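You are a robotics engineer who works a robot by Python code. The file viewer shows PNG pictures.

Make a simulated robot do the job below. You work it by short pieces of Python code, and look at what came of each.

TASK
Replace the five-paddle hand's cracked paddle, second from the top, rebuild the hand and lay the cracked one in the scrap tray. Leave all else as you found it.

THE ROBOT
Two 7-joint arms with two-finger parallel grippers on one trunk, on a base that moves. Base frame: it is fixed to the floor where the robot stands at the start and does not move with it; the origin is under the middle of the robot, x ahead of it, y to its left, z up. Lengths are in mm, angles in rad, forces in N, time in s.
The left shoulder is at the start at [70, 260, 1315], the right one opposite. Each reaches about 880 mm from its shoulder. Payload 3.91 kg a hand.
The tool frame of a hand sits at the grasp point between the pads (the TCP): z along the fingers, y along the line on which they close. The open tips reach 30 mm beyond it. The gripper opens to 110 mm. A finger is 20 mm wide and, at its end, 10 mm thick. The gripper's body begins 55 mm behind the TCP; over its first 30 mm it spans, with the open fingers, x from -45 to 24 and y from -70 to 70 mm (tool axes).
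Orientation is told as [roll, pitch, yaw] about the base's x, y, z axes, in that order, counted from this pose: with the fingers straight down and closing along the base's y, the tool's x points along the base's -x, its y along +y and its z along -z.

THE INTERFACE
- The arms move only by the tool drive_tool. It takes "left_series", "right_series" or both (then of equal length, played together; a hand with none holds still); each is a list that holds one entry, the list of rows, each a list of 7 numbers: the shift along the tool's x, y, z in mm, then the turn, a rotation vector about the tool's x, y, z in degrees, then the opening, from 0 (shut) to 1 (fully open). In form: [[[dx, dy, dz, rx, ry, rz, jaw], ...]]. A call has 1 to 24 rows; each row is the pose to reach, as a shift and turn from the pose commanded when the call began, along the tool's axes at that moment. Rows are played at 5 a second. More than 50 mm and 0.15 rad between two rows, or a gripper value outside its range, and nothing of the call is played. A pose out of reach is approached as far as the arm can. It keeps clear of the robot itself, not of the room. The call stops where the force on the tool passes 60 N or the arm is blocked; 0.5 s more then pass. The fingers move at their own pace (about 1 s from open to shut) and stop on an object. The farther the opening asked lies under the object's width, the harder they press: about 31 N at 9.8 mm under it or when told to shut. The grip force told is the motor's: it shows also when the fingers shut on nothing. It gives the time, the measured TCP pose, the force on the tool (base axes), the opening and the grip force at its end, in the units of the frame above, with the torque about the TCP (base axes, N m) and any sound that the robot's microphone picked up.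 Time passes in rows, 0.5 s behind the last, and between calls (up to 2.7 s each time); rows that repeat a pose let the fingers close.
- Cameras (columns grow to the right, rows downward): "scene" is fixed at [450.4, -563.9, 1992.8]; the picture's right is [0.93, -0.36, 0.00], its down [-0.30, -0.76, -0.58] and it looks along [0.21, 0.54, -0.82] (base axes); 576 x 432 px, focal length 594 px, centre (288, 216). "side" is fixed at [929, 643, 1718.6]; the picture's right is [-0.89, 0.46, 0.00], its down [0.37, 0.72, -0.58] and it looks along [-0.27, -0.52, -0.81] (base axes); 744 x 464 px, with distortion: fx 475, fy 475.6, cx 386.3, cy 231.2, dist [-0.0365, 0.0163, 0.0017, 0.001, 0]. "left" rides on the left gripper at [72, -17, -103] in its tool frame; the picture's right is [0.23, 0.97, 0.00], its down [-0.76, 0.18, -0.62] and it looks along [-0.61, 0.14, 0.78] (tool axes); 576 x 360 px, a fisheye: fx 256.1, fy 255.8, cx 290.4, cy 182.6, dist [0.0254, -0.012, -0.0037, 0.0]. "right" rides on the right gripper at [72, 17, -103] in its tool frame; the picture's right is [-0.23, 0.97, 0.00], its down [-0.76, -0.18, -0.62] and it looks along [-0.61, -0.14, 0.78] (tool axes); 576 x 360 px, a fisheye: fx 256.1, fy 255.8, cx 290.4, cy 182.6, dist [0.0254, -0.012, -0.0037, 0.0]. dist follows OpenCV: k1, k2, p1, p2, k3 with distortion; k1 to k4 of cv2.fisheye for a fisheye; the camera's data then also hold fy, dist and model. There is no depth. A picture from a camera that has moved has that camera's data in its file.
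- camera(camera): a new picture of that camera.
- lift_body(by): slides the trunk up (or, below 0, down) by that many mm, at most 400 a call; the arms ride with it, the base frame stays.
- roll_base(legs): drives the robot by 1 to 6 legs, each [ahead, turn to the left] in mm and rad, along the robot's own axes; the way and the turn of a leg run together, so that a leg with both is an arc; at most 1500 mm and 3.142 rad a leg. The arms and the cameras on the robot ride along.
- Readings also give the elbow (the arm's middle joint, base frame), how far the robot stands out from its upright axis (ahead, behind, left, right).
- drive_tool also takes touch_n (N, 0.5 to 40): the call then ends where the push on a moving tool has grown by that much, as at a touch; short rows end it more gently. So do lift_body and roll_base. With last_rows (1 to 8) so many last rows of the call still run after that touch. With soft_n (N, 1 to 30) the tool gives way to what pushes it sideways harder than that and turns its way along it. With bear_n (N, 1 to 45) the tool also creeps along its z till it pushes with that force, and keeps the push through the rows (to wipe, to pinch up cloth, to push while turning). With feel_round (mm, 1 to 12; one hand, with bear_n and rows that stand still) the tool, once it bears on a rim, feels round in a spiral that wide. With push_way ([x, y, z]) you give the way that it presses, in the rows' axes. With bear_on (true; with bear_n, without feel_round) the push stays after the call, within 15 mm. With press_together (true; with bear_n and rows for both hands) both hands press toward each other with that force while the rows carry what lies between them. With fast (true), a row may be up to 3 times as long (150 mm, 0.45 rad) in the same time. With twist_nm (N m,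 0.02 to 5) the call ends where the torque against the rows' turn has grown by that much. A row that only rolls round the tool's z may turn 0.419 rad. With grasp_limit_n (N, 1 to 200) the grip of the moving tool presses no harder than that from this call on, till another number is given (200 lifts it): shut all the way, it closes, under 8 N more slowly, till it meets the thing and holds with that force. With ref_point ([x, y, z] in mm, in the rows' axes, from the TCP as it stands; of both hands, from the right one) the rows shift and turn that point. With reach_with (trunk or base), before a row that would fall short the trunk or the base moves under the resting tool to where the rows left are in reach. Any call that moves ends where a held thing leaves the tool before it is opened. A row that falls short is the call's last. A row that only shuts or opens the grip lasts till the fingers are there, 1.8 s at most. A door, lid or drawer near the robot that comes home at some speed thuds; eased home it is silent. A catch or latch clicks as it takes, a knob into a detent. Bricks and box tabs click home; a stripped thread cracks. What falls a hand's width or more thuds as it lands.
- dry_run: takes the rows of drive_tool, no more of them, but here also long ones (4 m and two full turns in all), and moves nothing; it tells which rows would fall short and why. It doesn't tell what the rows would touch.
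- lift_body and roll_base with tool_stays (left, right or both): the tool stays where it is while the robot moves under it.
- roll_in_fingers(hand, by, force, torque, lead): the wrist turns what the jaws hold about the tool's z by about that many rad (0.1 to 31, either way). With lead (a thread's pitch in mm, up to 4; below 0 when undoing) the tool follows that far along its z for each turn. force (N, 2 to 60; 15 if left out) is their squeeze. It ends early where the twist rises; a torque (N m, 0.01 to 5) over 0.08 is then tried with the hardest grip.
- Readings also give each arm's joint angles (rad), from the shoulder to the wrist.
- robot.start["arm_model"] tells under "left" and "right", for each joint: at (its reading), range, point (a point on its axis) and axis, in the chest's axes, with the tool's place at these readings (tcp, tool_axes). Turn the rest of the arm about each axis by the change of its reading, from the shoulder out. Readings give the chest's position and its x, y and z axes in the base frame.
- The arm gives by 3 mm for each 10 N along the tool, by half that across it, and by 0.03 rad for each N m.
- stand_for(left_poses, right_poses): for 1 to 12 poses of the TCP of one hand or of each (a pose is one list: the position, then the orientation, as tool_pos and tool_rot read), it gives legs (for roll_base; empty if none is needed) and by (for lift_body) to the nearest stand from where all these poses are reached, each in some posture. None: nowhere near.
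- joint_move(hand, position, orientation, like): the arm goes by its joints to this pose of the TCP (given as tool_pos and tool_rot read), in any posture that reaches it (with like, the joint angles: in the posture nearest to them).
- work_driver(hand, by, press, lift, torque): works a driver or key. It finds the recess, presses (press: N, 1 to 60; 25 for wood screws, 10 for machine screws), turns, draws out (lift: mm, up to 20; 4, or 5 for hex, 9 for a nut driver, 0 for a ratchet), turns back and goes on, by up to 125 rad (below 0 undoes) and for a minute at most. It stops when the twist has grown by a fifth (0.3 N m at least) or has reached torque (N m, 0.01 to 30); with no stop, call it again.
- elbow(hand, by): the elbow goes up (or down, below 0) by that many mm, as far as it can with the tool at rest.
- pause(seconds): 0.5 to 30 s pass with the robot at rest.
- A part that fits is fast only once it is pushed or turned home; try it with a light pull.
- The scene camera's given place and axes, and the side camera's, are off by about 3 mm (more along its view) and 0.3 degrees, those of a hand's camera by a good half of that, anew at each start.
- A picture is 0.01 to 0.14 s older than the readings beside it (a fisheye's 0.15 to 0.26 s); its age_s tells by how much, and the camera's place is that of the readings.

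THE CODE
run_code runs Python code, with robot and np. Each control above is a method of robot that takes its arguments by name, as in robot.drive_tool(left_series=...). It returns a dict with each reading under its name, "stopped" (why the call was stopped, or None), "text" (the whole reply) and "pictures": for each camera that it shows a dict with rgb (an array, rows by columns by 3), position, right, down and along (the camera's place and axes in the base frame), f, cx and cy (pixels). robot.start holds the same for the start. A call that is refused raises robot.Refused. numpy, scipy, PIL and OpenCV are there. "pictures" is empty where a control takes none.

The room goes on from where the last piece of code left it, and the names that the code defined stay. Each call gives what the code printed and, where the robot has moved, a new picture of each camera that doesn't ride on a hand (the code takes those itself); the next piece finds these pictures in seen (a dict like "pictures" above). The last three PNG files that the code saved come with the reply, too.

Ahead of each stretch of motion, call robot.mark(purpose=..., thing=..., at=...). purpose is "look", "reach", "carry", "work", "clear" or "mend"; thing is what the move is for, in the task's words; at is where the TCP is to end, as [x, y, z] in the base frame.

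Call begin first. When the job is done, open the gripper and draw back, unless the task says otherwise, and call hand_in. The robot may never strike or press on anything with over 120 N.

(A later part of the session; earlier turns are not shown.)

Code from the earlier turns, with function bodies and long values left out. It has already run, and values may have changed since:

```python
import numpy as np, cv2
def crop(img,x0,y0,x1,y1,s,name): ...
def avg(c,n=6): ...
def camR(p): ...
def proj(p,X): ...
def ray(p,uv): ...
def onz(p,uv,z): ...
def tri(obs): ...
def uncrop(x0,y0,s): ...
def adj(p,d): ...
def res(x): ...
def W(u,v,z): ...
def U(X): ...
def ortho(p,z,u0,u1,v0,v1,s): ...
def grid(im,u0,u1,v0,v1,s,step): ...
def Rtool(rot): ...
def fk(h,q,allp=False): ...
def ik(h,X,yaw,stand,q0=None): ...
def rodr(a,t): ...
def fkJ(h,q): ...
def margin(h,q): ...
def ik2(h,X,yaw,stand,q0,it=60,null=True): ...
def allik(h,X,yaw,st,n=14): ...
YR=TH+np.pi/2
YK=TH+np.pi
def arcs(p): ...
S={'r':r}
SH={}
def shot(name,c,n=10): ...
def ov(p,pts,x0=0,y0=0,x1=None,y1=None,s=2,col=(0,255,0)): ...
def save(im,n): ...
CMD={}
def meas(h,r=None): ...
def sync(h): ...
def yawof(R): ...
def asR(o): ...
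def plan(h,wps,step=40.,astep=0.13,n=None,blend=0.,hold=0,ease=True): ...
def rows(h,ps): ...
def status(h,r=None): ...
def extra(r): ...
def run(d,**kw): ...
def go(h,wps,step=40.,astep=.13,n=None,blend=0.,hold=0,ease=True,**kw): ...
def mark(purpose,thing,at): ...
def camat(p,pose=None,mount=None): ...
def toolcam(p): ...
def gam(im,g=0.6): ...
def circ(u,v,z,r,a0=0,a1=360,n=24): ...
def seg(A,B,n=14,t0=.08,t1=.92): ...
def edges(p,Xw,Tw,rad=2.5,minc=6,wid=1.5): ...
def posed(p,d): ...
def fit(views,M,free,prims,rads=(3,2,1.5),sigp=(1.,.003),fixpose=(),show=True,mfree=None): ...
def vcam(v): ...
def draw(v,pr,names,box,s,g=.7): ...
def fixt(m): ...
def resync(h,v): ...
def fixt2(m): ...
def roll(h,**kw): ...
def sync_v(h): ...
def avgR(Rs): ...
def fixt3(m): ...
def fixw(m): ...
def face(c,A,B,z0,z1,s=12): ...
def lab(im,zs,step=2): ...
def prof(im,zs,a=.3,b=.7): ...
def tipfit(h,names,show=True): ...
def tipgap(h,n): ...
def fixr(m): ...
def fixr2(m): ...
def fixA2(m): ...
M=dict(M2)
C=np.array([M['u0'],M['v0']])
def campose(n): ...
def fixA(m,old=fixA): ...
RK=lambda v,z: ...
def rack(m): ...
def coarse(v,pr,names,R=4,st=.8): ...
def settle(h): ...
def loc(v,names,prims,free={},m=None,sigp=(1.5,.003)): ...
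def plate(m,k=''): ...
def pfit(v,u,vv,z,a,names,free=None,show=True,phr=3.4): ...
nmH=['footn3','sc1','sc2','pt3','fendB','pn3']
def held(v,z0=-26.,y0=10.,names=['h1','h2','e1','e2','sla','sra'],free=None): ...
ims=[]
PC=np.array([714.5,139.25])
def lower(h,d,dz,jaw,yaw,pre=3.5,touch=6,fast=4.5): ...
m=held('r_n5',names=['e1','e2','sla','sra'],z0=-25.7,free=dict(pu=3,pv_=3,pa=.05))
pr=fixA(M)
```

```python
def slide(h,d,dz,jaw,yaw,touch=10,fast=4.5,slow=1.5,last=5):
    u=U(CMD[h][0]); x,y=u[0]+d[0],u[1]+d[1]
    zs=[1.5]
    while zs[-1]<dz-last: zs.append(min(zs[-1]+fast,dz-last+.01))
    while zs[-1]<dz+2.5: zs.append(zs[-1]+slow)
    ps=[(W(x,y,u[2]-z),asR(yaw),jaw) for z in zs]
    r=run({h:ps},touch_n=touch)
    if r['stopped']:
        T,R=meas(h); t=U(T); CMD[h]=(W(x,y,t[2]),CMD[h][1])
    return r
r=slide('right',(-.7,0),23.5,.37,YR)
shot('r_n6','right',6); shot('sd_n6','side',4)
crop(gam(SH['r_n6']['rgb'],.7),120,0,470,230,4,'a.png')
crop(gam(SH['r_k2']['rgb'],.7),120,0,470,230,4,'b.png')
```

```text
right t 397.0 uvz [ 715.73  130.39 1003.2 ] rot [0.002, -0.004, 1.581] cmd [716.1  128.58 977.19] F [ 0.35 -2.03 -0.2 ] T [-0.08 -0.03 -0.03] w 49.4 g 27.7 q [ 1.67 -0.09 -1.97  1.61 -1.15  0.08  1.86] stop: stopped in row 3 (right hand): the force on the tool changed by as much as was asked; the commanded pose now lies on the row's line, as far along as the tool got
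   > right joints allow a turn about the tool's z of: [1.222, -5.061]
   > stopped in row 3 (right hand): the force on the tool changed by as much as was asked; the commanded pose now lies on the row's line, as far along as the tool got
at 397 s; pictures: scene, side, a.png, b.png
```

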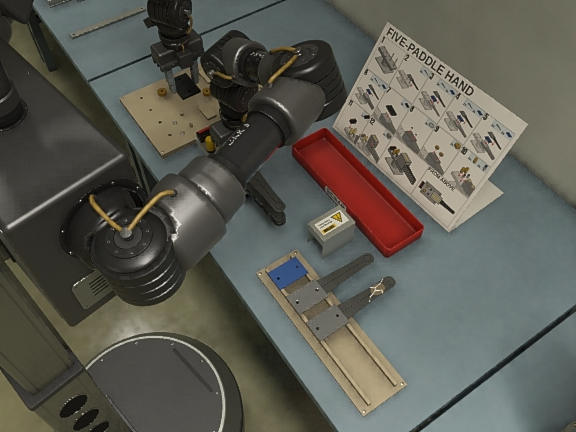

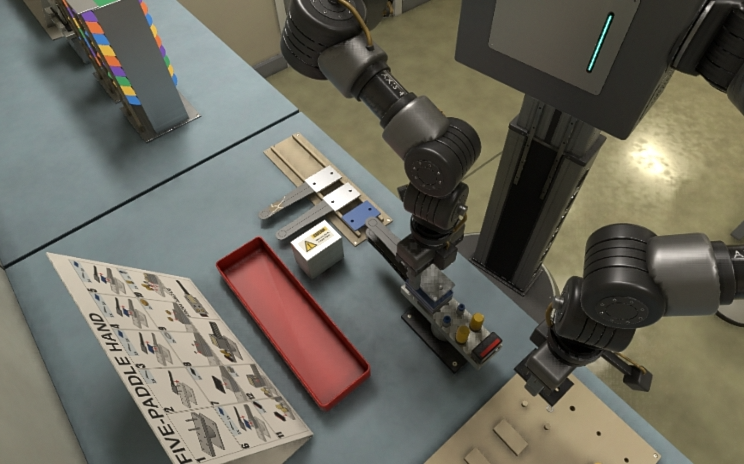

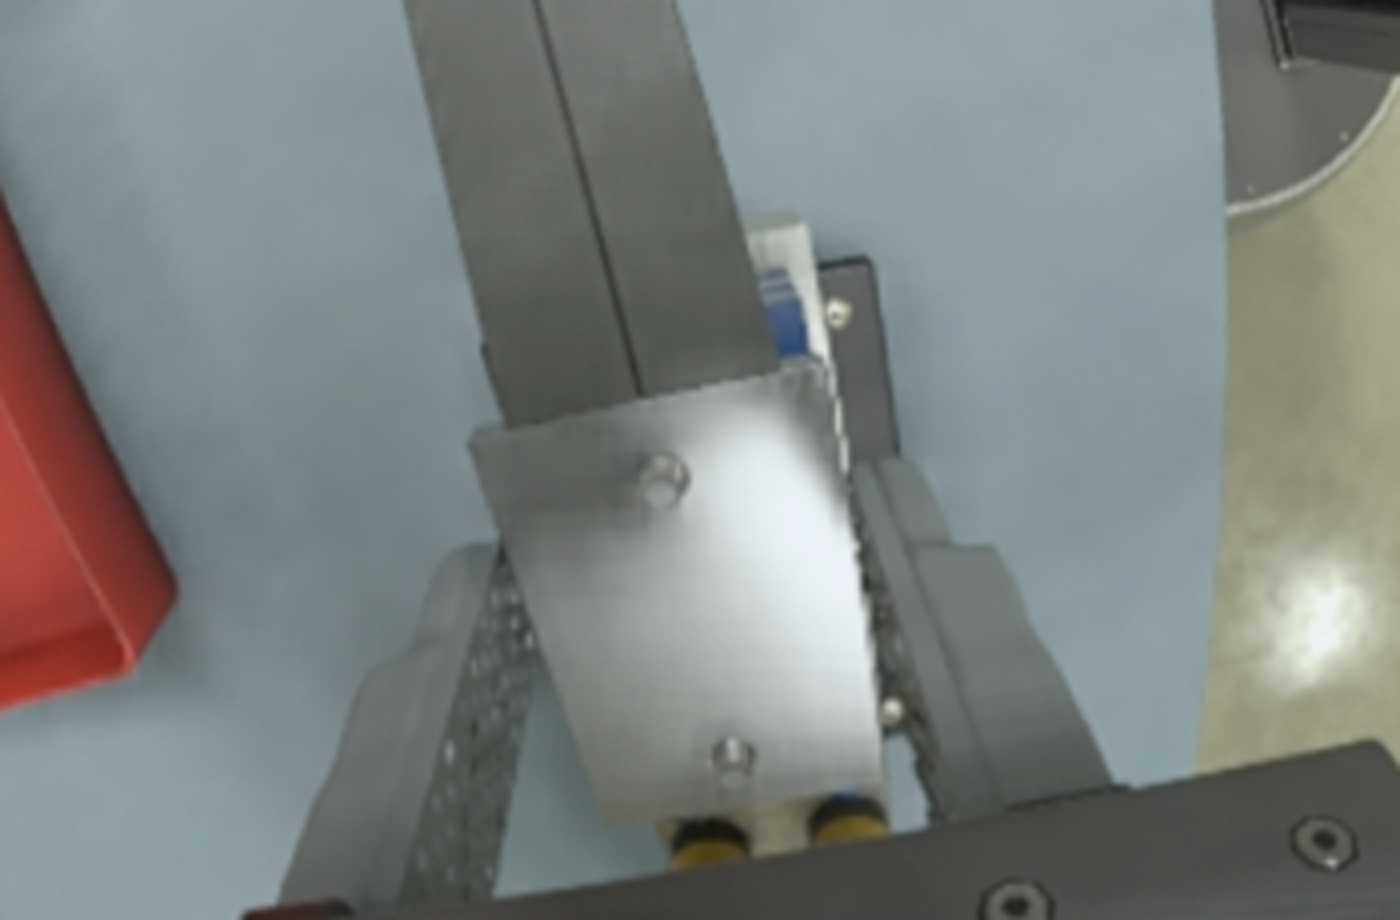

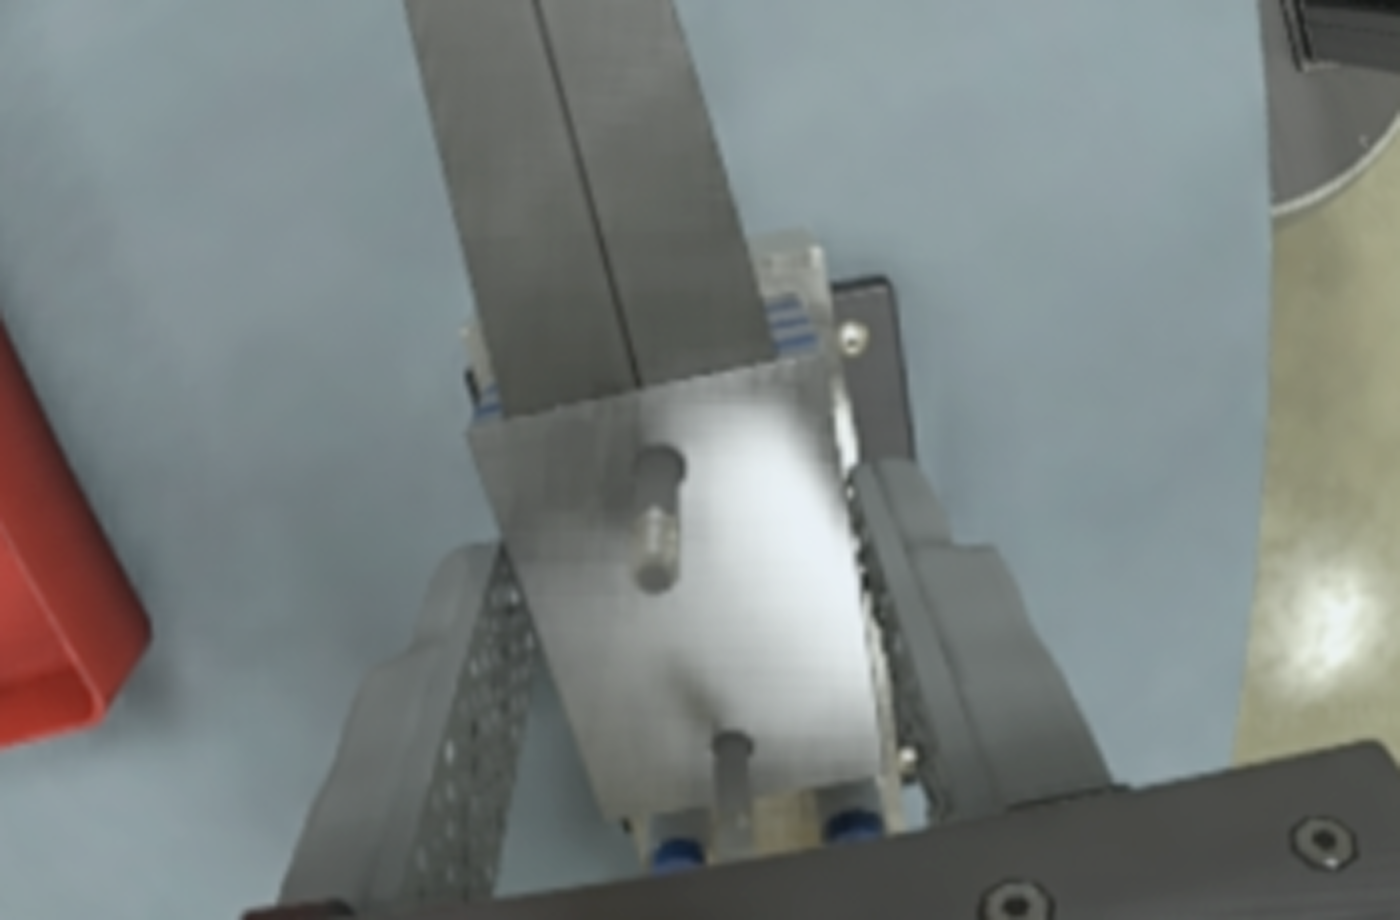

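```python
loc('r_n6',nmH,fixA); m=held('r_n6',names=['e1','e2','sla','sra'],z0=-25.7,free=dict(pu=3,pv_=3,pa=.05))
def zoomat(v,X,rad=14,s=16,g=.8):
    q=vcam(v); uv=proj(q,X)[0]; x0,y0=int(uv[0]-rad),int(uv[1]-rad)
    return (x0,y0,x0+2*rad,y0+2*rad)
ims=[]
for v in ['r_n5','r_n6','r_k2']:
    col=[]
    for (x,y) in [(285,122),(303,190)]:
        im=SH[v]['rgb'][y-16:y+16,x-16:x+16].astype(float); im=(im-im.min())/(im.max()-im.min())*255
        col.append(cv2.resize(im.astype(np.uint8),None,fx=14,fy=14,interpolation=cv2.INTER_CUBIC))
    ims.append(np.vstack(col))
save(np.hstack(ims),'a.png')
crop(gam(SH['sd_n6']['rgb'],.7),390,240,480,330,10,'b.png')
crop(gam(SH['sd_n1']['rgb'],.7),390,240,480,330,10,'c.png')
```

```text
r_n6 tool [ 714.75  129.44 1005.19] rot [0.0023, -0.0034, 1.5816] d [-0.98 -0.95  1.99] footn3:13/0.37 sc1:15/0.47 sc2:13/0.48 pt3:6/0.11 fendB:6/0.06 pn3:12/0.78
r_n6 tool [ 714.75  129.44 1005.19] rot [0.0023, -0.0034, 1.5816] d [-0.98 -0.95  1.99] e1:15/0.34 e2:11/0.56 sla:4/1.28 sra:6/0.25
{'pu': 713.757, 'pv_': 139.43, 'pa': -1.57}
   plate centre - C [-0.92 -0.18] top z 979.5 yaw err 0.0005 in tool [-9.91  0.82 25.74]
at 397 s; pictures: a.png, b.png, c.png
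```

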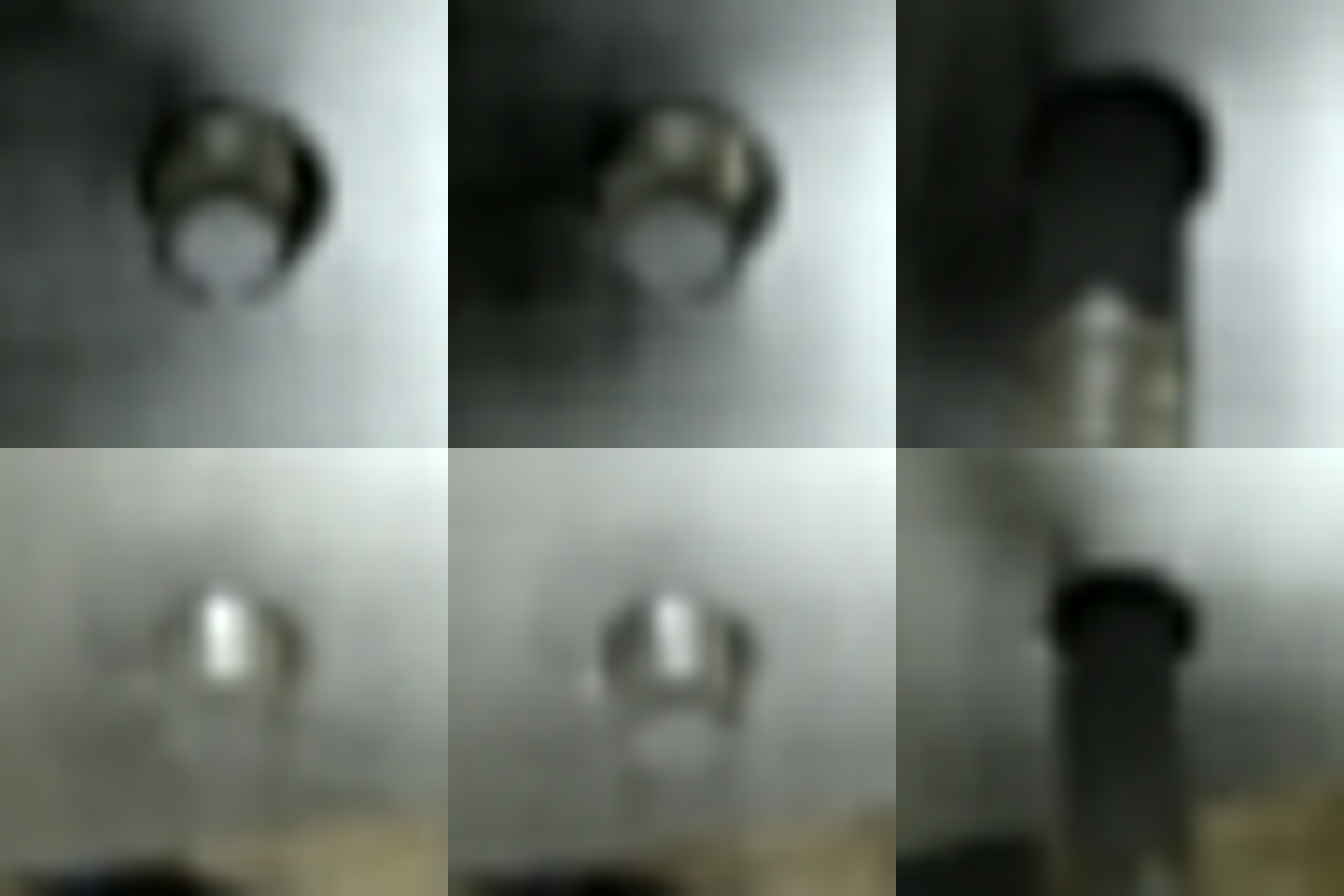

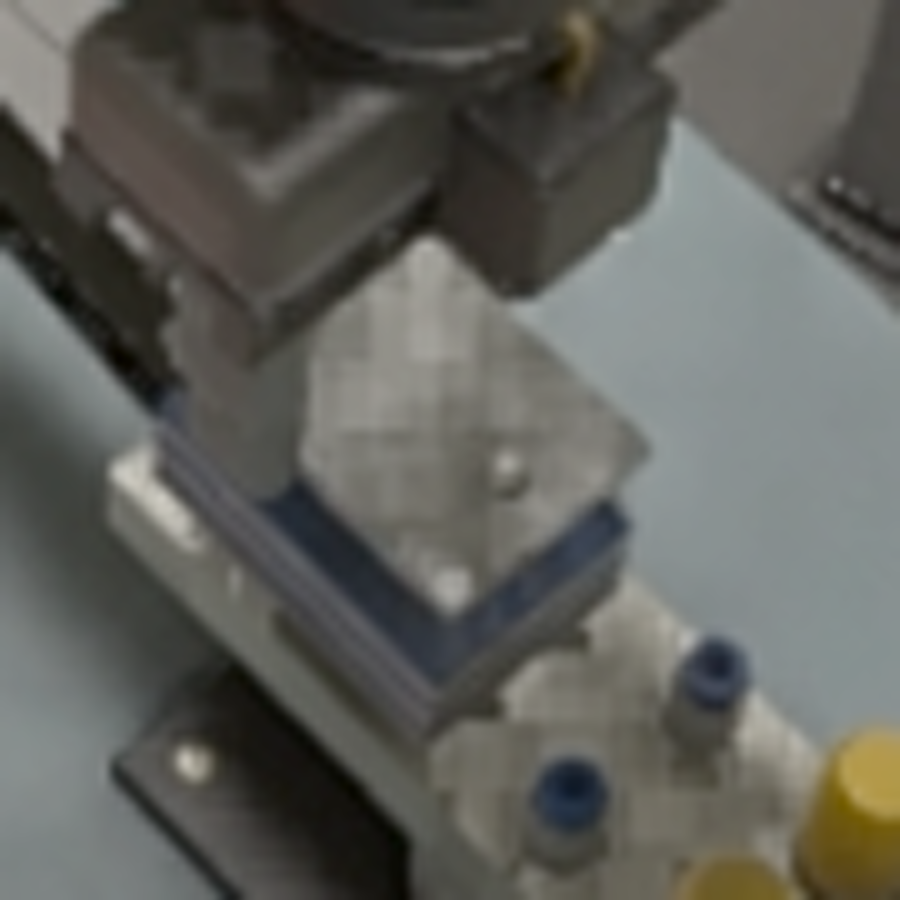

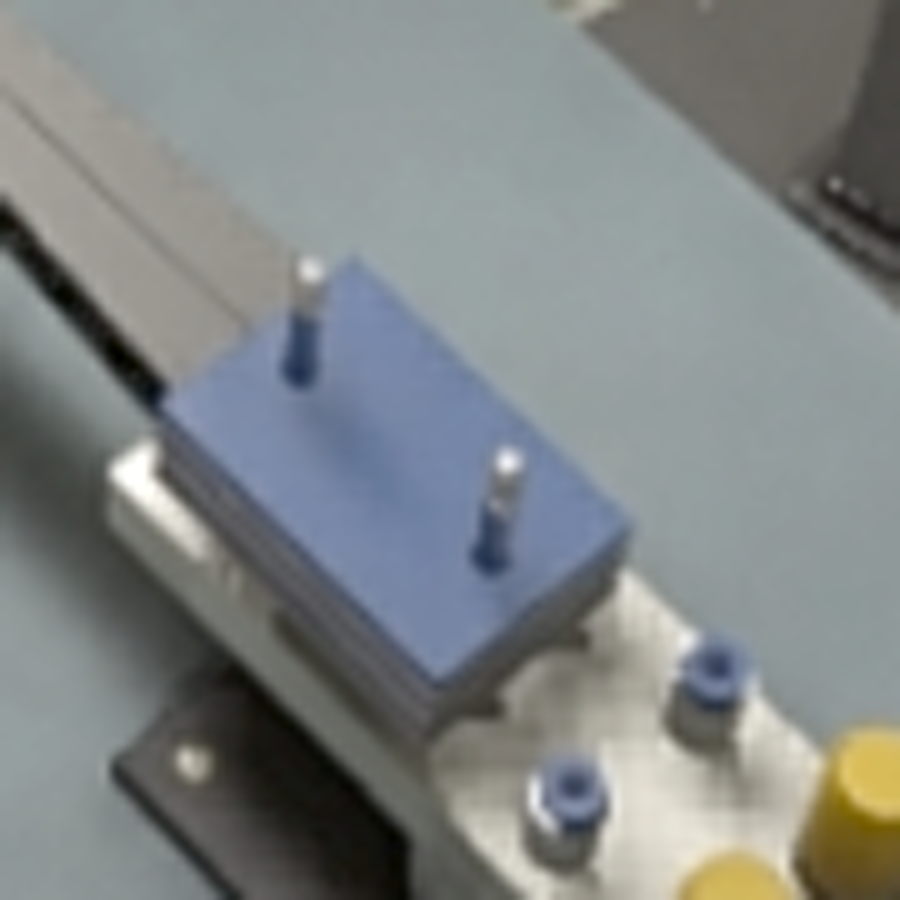

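```python
def tz(v,px,z):
    return onz(toolcam(SH[v]),px,z)
v='r_n6'
q=toolcam(SH['r_n4'])
print('holes px',proj(q,[[-9.77+25.4,.21,25.69],[-9.77-25.4,.21,25.69]]))
for z in [18,19,20,21,22,23]:
    a=tz(v,(284.7,122.86),z); b=tz(v,(302.7,194.5),z); print(z,a,b,np.linalg.norm(a-b),(a+b)/2)
def studs(m):
    o={}; c,s=np.cos(m['pa']),np.sin(m['pa'])
    for k,x in (('1',25.4),('2',-25.4)): o['t'+k]=circ(m['pu']+c*x,m['pv_']+s*x,m['pz_'],m['phr'],0,360,16)
    return o
for v in ['r_n5','r_n6']:
    m2=fit({v:['t1','t2']},dict(pu=C[0],pv_=C[1],pz_=984.3,pa=-np.pi/2,phr=1.9),dict(pu=2,pv_=2,pz_=3,pa=.03,phr=.2),studs,rads=(1.5,1.2,1.),fixpose=(v,))
    T,R=SH[v]['pose']; print(R.T@(W(m2['pu'],m2['pv_'],m2['pz_'])-T), m2['pa']-(yawof(R)-YK))
save(draw(v,studs(m2),['t1','t2'],(265,105,325,205),10),'a.png')
```

```text
holes px [[284.83 118.97]
 [303.14 188.4 ]]
18 [16.83  0.58 18.  ] [-33.66  -0.08  18.  ] 50.50010120301806 [-8.41  0.25 18.  ]
19 [16.38  0.45 19.  ] [-34.53  -0.21  19.  ] 50.91608226729335 [-9.08  0.12 19.  ]
20 [15.93  0.32 20.  ] [-35.4   -0.35  20.  ] 51.33206333156863 [-9.74 -0.01 20.  ]
21 [15.47  0.19 21.  ] [-36.27  -0.48  21.  ] 51.74804439584389 [-10.4   -0.15  21.  ]
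22 [15.02  0.06 22.  ] [-37.14  -0.62  22.  ] 52.16402546011916 [-11.06  -0.28  22.  ]
23 [14.56 -0.07 23.  ] [-38.01  -0.75  23.  ] 52.58000652439442 [-11.73  -0.41  23.  ]
r_n5 tool [ 715.25  129.52 1004.9 ] rot [0.0055, -0.0043, 1.5798] d [-0.77 -0.81  1.7 ] t1:16/0.20 t2:4/0.26
{'pu': 715.293, 'pv_': 140.541, 'pz_': 981.648, 'pa': -1.567, 'phr': 1.666}
[-10.92  -0.27  23.29] -0.00530631587845698
r_n6 tool [ 714.75  129.44 1005.19] rot [0.0023, -0.0034, 1.5816] d [-0.98 -0.95  1.99] t1:14/0.28 t2:16/0.17
{'pu': 714.499, 'pv_': 138.849, 'pz_': 986.078, 'pa': -1.57, 'phr': 1.679}
[-9.35  0.1  19.14] -0.01017079750351435
at 397 s; pictures: a.png
```

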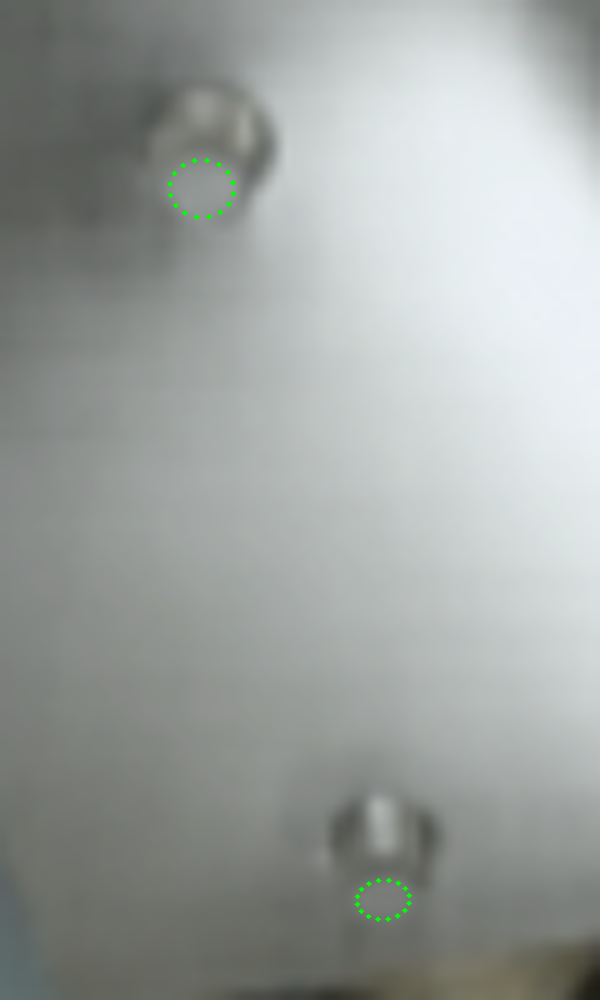

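```python
def slide(h,d,dz,jaw,yaw,touch=10,fast=4.5,slow=1.5,last=5,first=(0,1.,2.5)):
    u=U(CMD[h][0]); x,y=u[0]+d[0],u[1]+d[1]
    zs=list(first)
    while zs[-1]<dz-last: zs.append(min(zs[-1]+fast,dz-last+.01))
    while zs[-1]<dz+2.5: zs.append(zs[-1]+slow)
    ps=[(W(x,y,u[2]-z),asR(yaw),jaw) for z in zs]
    r=run({h:ps},touch_n=touch)
    if r['stopped']:
        T,R=meas(h); t=U(T); CMD[h]=(W(x,y,t[2]),CMD[h][1])
    return r
r=slide('right',(0,-.8),23.3,.37,YR,first=(-.5,.7,2.2))
shot('r_n7','right',6); shot('sd_n7','side',4)
crop(gam(SH['r_n7']['rgb'],.7),120,0,470,230,4,'a.png')
```

```text
right t 398.5 uvz [ 714.28  128.57 1003.7 ] rot [0.003, -0.01, 1.581] cmd [716.1  127.78 977.39] F [ 1.64  0.44 -1.8 ] T [ 0.02 -0.03 -0.08] w 49.4 g 27.7 q [ 1.66 -0.09 -1.97  1.62 -1.16  0.07  1.86] stop: stopped in row 5 (right hand): the force on the tool changed by as much as was asked; the commanded pose now lies on the row's line, as far along as the tool got
   > right joints allow a turn about the tool's z of: [1.222, -5.061]
   > stopped in row 5 (right hand): the force on the tool changed by as much as was asked; the commanded pose now lies on the row's line, as far along as the tool got
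at 399 s; pictures: scene, side, a.png
```

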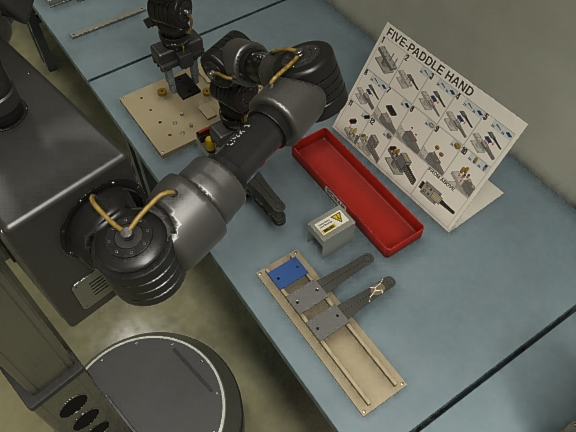

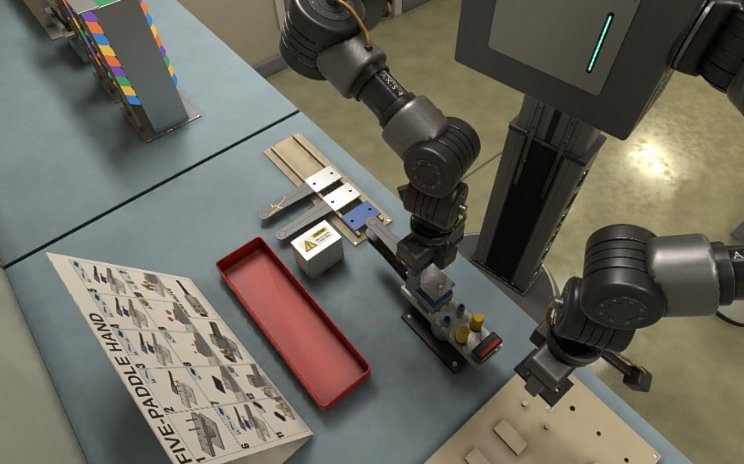

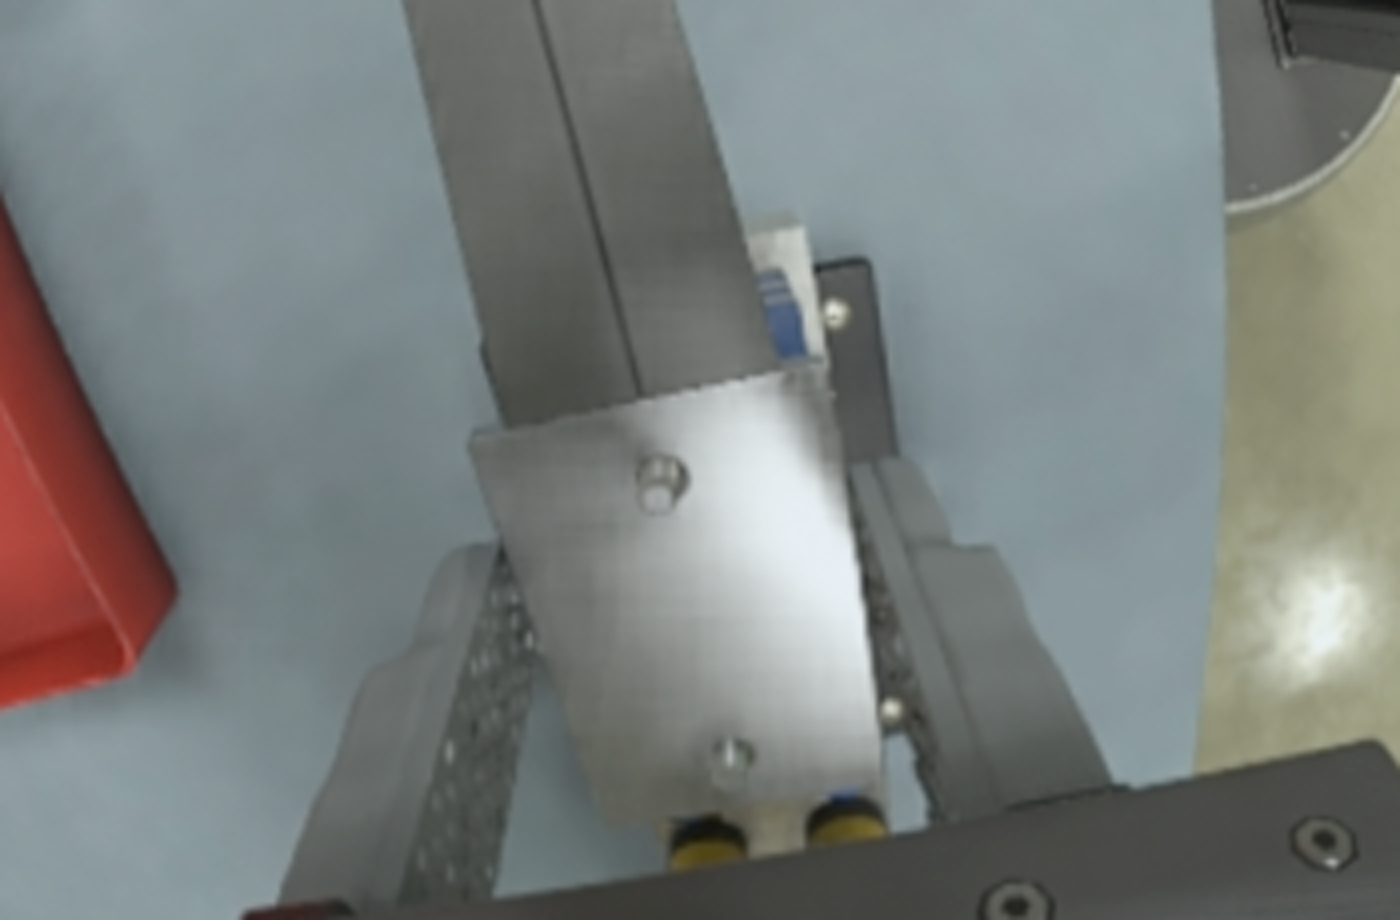

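```python
def feel(h,jaw,bear=8,rad=2,n=2,**kw):
    r=robot.drive_tool(**{h+'_series':[[[0,0,0,0,0,0,jaw]]*n]},bear_n=bear,feel_round=rad,**kw); S['r']=r
    T,R=meas(h); CMD[h]=(T,CMD[h][1]); status(h); extra(r); return r
r=feel('right',.37)
shot('r_n8','right',6); shot('sd_n8','side',4)
crop(gam(SH['r_n8']['rgb'],.7),120,0,470,230,4,'a.png')
```

```text
right t 408.6 uvz [715.66 128.76 979.4 ] rot [0.001, 0.004, 1.582] cmd [715.66 128.76 979.4 ] F [-0.3  -0.85 -2.3 ] T [0.05 0.03 0.04] w 49.4 g 27.7 q [ 1.61 -0.11 -1.98  1.57 -1.16  0.04  1.83] stop: stopped in row 2 (right hand): it sank and bears again, or is held from two sides; the commanded pose is now the measured one
   > left_mean force: [-0.06, 0.04, -0.79]
   > right_mean force: [2.03, 1.1, 4.24]
   > right joints allow a turn about the tool's z of: [1.222, -5.061]
   > the right tool went since the first touch: [0.7, 1.0, -24.0]
   > stopped in row 2 (right hand): it sank and bears again, or is held from two sides; the commanded pose is now the measured one
at 409 s; pictures: scene, side, a.png
```

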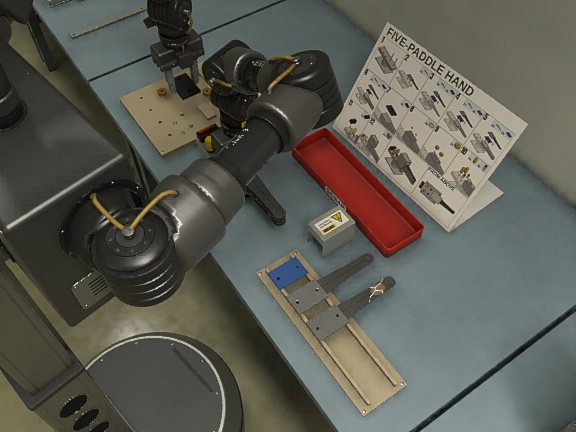

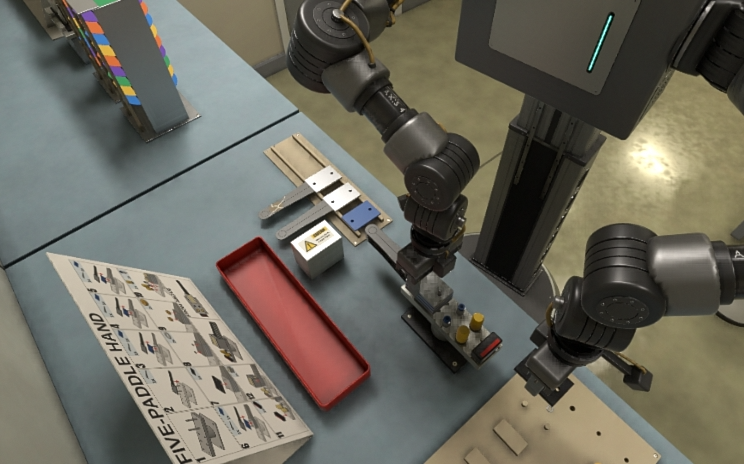

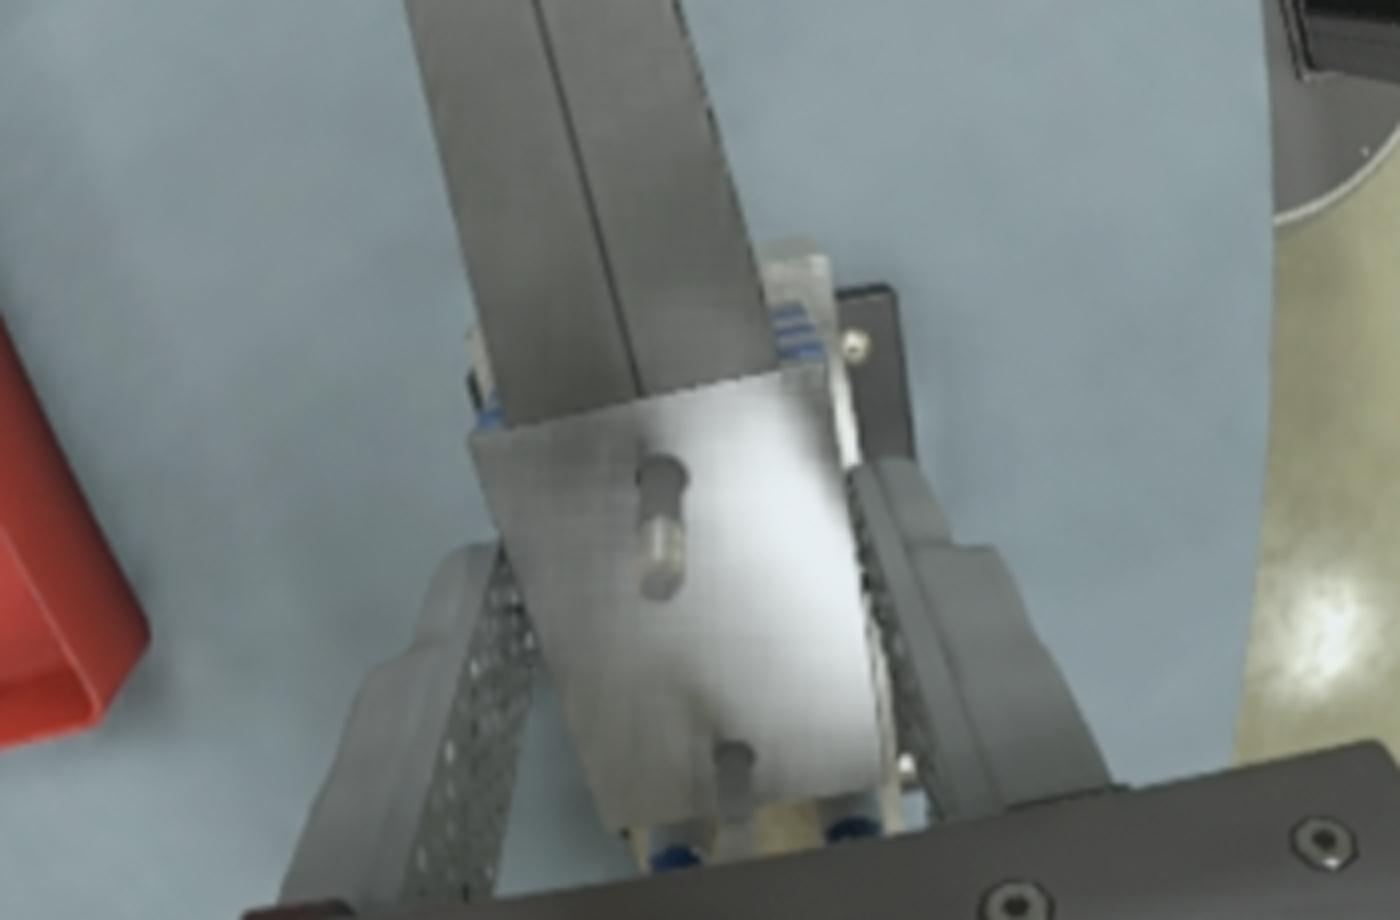

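```python
loc('r_n8',nmH,fixA); m=held('r_n8',names=['e1','e2','sla','sra'],z0=-25.7,free=dict(pu=3,pv_=3,pa=.05))
T=CMD['right'][0].copy(); u=U(T)
mark('clear','spare paddle',W(u[0],u[1],1012))
go('right',[(T,YR,.5)],n=1,hold=1)
mark('reach','top spacer',W(674.6,-118.3,899.5))
go('right',[(W(u[0],u[1],1000),YR,.5,12),(W(713,112,1028),YR,.5,25),(W(697,-40,1025),YR+.9,.5,40),(W(674.6,-118.3,950),YK,.5,30),(W(674.6,-118.3,920),YK,.5,18),(W(674.6,-118.3,912),YK,.5,6)],blend=.8,hold=1)
shot('r_m1','right',6)
crop(gam(SH['r_m1']['rgb'],.7),120,0,470,230,4,'a.png')
```

```text
r_n8 tool [714.92 129.39 981.75] rot [-0.0009, 0.0065, 1.5844] d [-0.74  0.63  2.35] footn3:10/0.15 sc1:16/0.50 sc2:16/0.62 pt3:6/0.21 fendB:6/0.22 pn3:10/0.57
r_n8 tool [714.92 129.39 981.75] rot [-0.0009, 0.0065, 1.5844] d [-0.74  0.63  2.35] e1:16/0.38 e2:11/0.17 sla:6/0.22 sra:6/0.29
{'pu': 714.762, 'pv_': 139.146, 'pa': -1.564}
   plate centre - C [ 0.09 -0.46] top z 956.0 yaw err 0.0063 in tool [-9.92  0.05 25.64]
right t 409.4 uvz [715.73 129.06 979.3 ] rot [0.001, 0.004, 1.582] cmd [715.66 128.76 979.4 ] F [-0.16  1.06 -0.1 ] T [-0.02 -0.01  0.  ] w 54.4 g 0.0 q [ 1.61 -0.11 -1.99  1.56 -1.16  0.04  1.83] stop: None
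   > left_mean force: [-0.23, 0.22, -0.67]
   > right_mean force: [-0.05, -0.21, -0.51]
   > right joints allow a turn about the tool's z of: [1.222, -5.061]
right t 413.8 uvz [ 678.22 -118.09  911.2 ] rot [0.001, -0.001, -3.133] cmd [ 674.6 -118.3  912. ] F [0.07 0.29 0.4 ] T [-0.   -0.01  0.01] w 54.4 g 0.1 q [ 1.5   0.49 -2.18  2.09 -1.03 -0.36  0.11] stop: None
   > right joints allow a turn about the tool's z of: [2.967, -3.142]
at 414 s; pictures: scene, side, a.png
```

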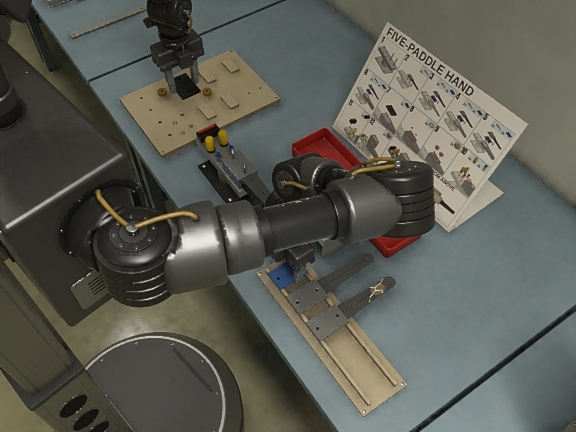

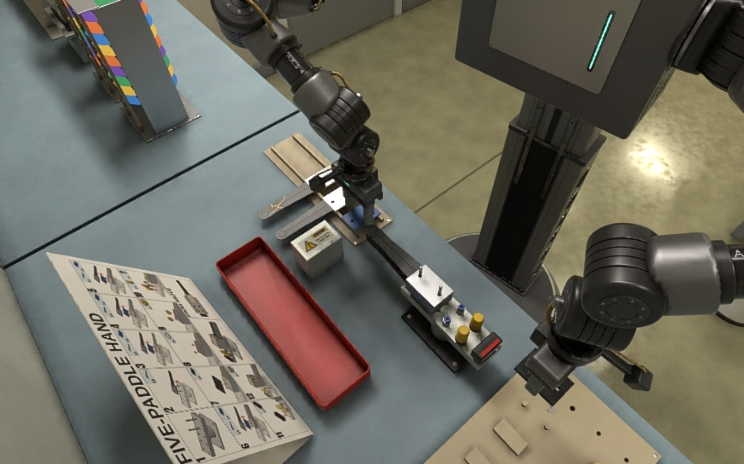

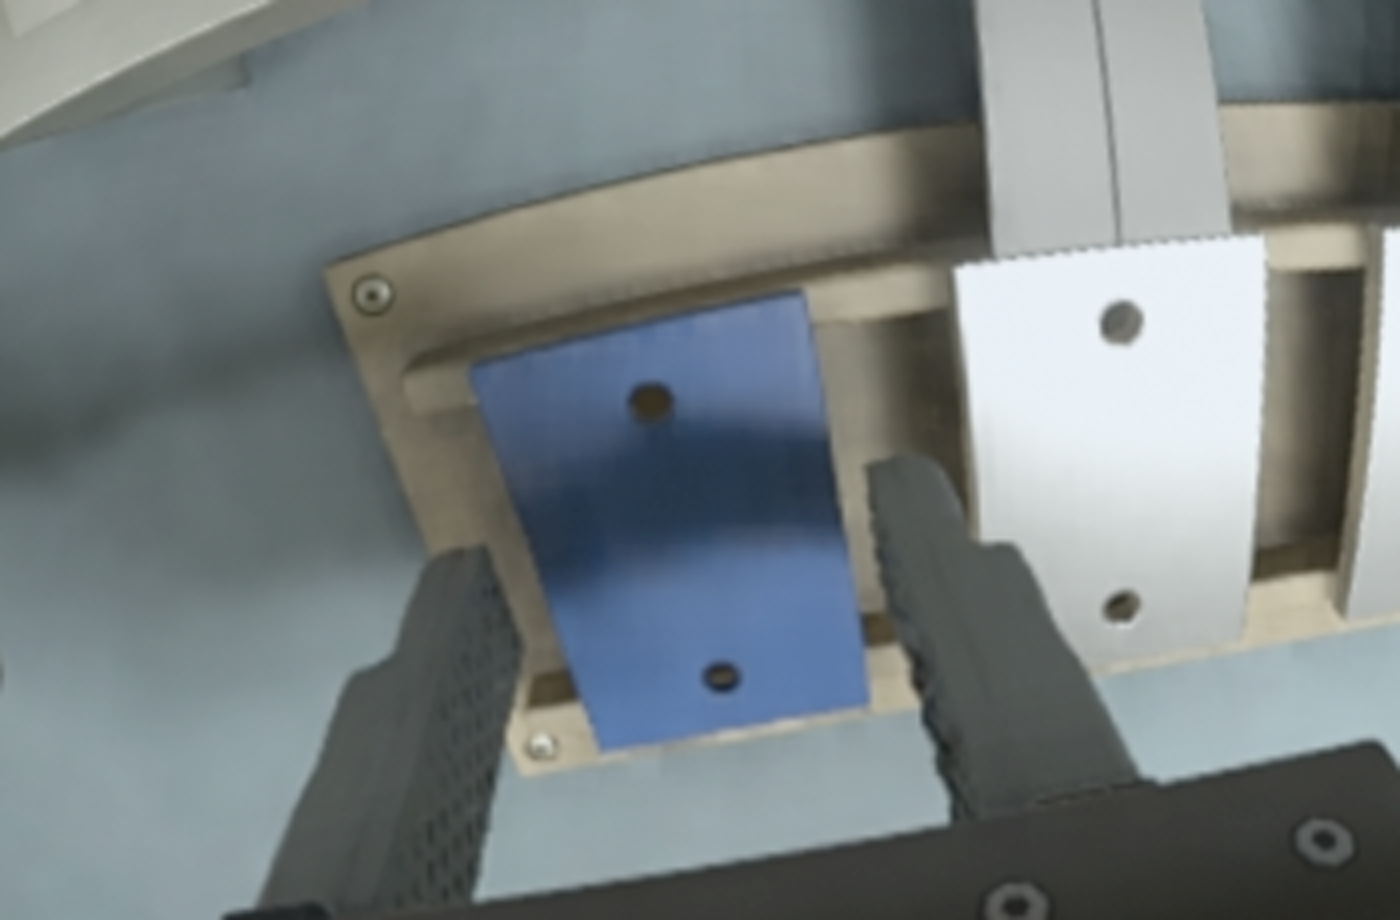

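```python
v='r_m1'; SH[v]['d']=np.zeros(6); SH[v]['pose']=meas('right',SH[v]['read'])
m=held(v,z0=-40,y0=4,names=['h1','h2','e1','e2','sl','sr'])
mt=pfit(v,676,-190.5,873.4,0,['h1','h2','e1','sr'])
pr=plate(m); pr.update({k+'t':x for k,x in plate(mt).items()})
save(draw(v,pr,list(pr),(200,30,470,210),5),'a.png')
for v in ['r_s4','r_s5']:
    if 'pose' not in SH[v]: loc(v,nmH,fixA)
    held(v,z0=-27.5,y0=0,names=['e1','e2','sla','sra']+(['h1','h2'] if v=='r_s5' else []))
```

```text
r_m1 tool [ 678.22 -118.09  911.2 ] rot [0.001, -0.001, -3.1325] d [0. 0. 0.] h1:19/0.46 h2:20/0.13 e1:16/0.18 e2:16/0.17 sl:20/0.24 sr:20/0.34
{'pu': 674.274, 'pv_': -117.94, 'pz_': 871.312, 'pa': -6.278, 'phr': 3.252}
   plate centre - C [ -40.4  -257.55] top z 871.3 yaw err 1.5763 in tool [-3.9  -0.23 39.89]
r_m1 tool [ 678.22 -118.09  911.2 ] rot [0.001, -0.001, -3.1325] d [0. 0. 0.] h1:20/0.22 h2:20/0.20 e1:16/0.16 sr:20/0.29
{'pu': 674.845, 'pv_': -188.974, 'pz_': 871.628, 'pa': 0.001, 'phr': 3.342}
r_s4 tool [714.68 140.2  986.82] rot [-0.0005, -0.0004, 1.5725] d [0.16 0.08 1.62] footn3:14/0.13 sc1:16/0.48 sc2:6/0.49 pt3:6/0.13 fendB:6/0.12 pn3:11/0.64
r_s4 tool [714.68 140.2  986.82] rot [-0.0005, -0.0004, 1.5725] d [0.16 0.08 1.62] e1:16/0.51 e2:15/0.29 sla:6/0.11 sra:6/0.10
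{'pu': 714.413, 'pv_': 139.054, 'pz_': 959.613, 'pa': -1.563, 'phr': 3.4}
   plate centre - C [-0.26 -0.55] top z 959.6 yaw err 0.0073 in tool [ 1.16  0.28 27.21]
r_s5 tool [ 714.18  139.83 1016.38] rot [0.0005, -0.0006, 1.5737] d [-1.76  0.66 -2.02] footn3:14/0.14 sc1:13/0.38 sc2:13/0.54 pt3:6/0.15 fendB:6/0.05 pn3:14/0.56
r_s5 tool [ 714.18  139.83 1016.38] rot [0.0005, -0.0006, 1.5737] d [-1.76  0.66 -2.02] e1:16/0.39 e2:16/0.39 sla:6/0.23 sra:6/0.37 h1:20/0.66 h2:20/0.18
{'pu': 713.751, 'pv_': 137.747, 'pz_': 990.394, 'pa': -1.567, 'phr': 3.445}
   plate centre - C [-0.92 -1.86] top z 990.4 yaw err 0.0033 in tool [ 2.1   0.42 25.98]
at 414 s; pictures: a.png
```

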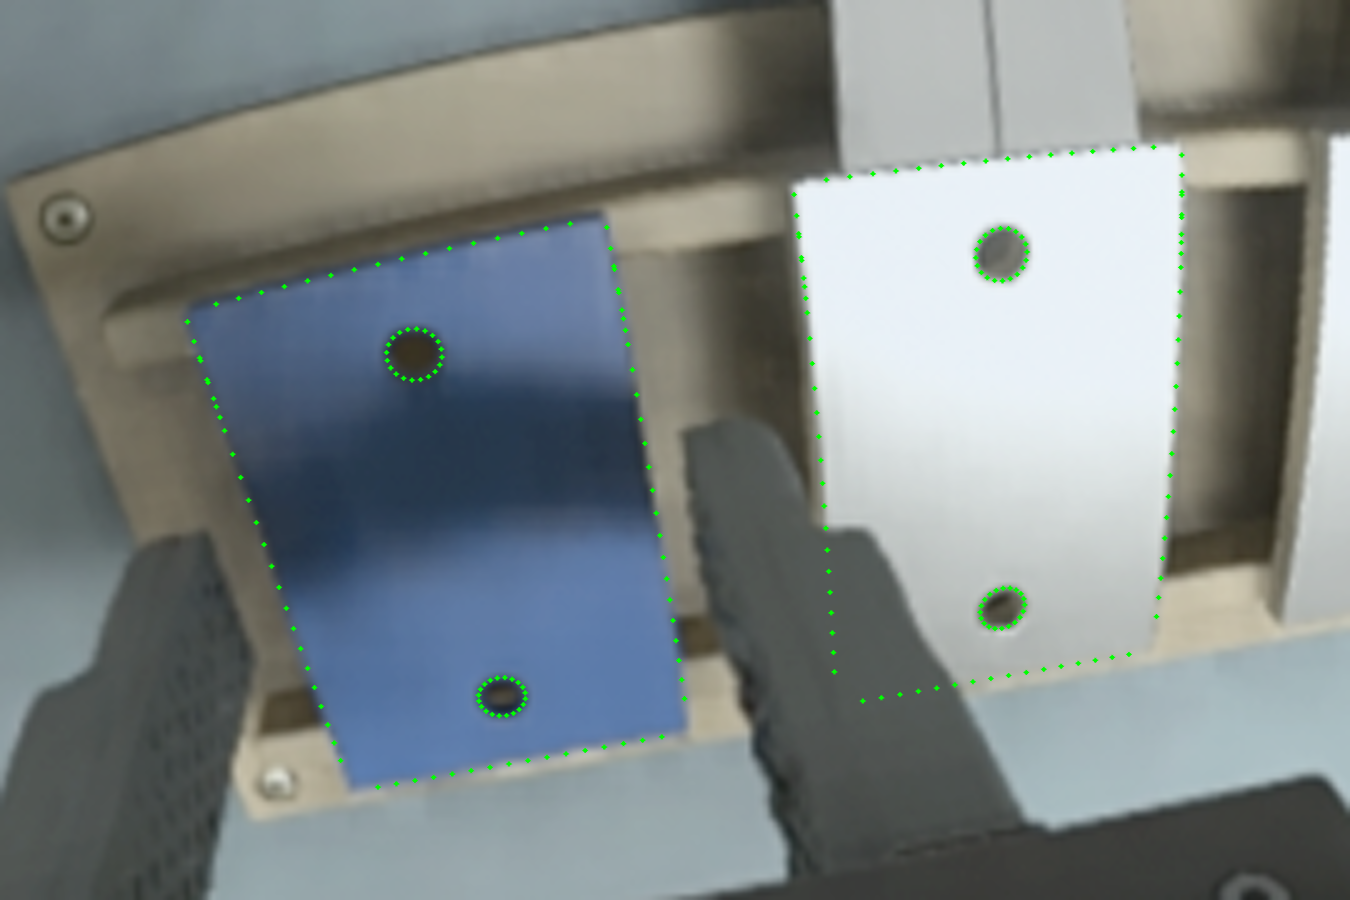

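```python
sync('right')
tg=W(674.4,-118.0,898.7)
go('right',[(W(674.4,-118.0,903),YK,.5,6),(tg,YK,.5,3)],hold=1,ease=False)
shot('r_m2','right',6)
v='r_m2'; SH[v]['d']=np.zeros(6); SH[v]['pose']=meas('right',SH[v]['read'])
m=held(v,z0=-27.3,y0=0,names=['h1','h2','e1','e2','sla','sra'])
save(draw(v,plate(m),['h1','h2','e1','e2','sla','sra'],(200,30,470,210),5),'a.png')
```

```text
right t 414.8 uvz [ 673.85 -119.64  898.7 ] rot [-0.005, 0.001, -3.144] cmd [ 674.4 -118.   898.7] F [-0.06 -0.7  -0.9 ] T [-0.02 -0.01  0.02] w 54.4 g 0.1 q [ 1.47  0.5  -2.18  2.08 -1.01 -0.39  0.1 ] stop: None
   > right joints allow a turn about the tool's z of: [2.967, -3.142]
r_m2 tool [ 673.85 -119.64  898.7 ] rot [-0.005, 0.001, -3.1435] d [0. 0. 0.] h1:20/0.28 h2:20/0.12 e1:16/0.13 e2:16/0.12 sla:6/0.55 sra:6/0.72
{'pu': 674.239, 'pv_': -118.737, 'pz_': 869.996, 'pa': -6.279, 'phr': 3.221}
   plate centre - C [ -40.43 -258.34] top z 870.0 yaw err 1.5749 in tool [ 0.36 -0.76 28.71]
at 415 s; pictures: scene, side, a.png
```

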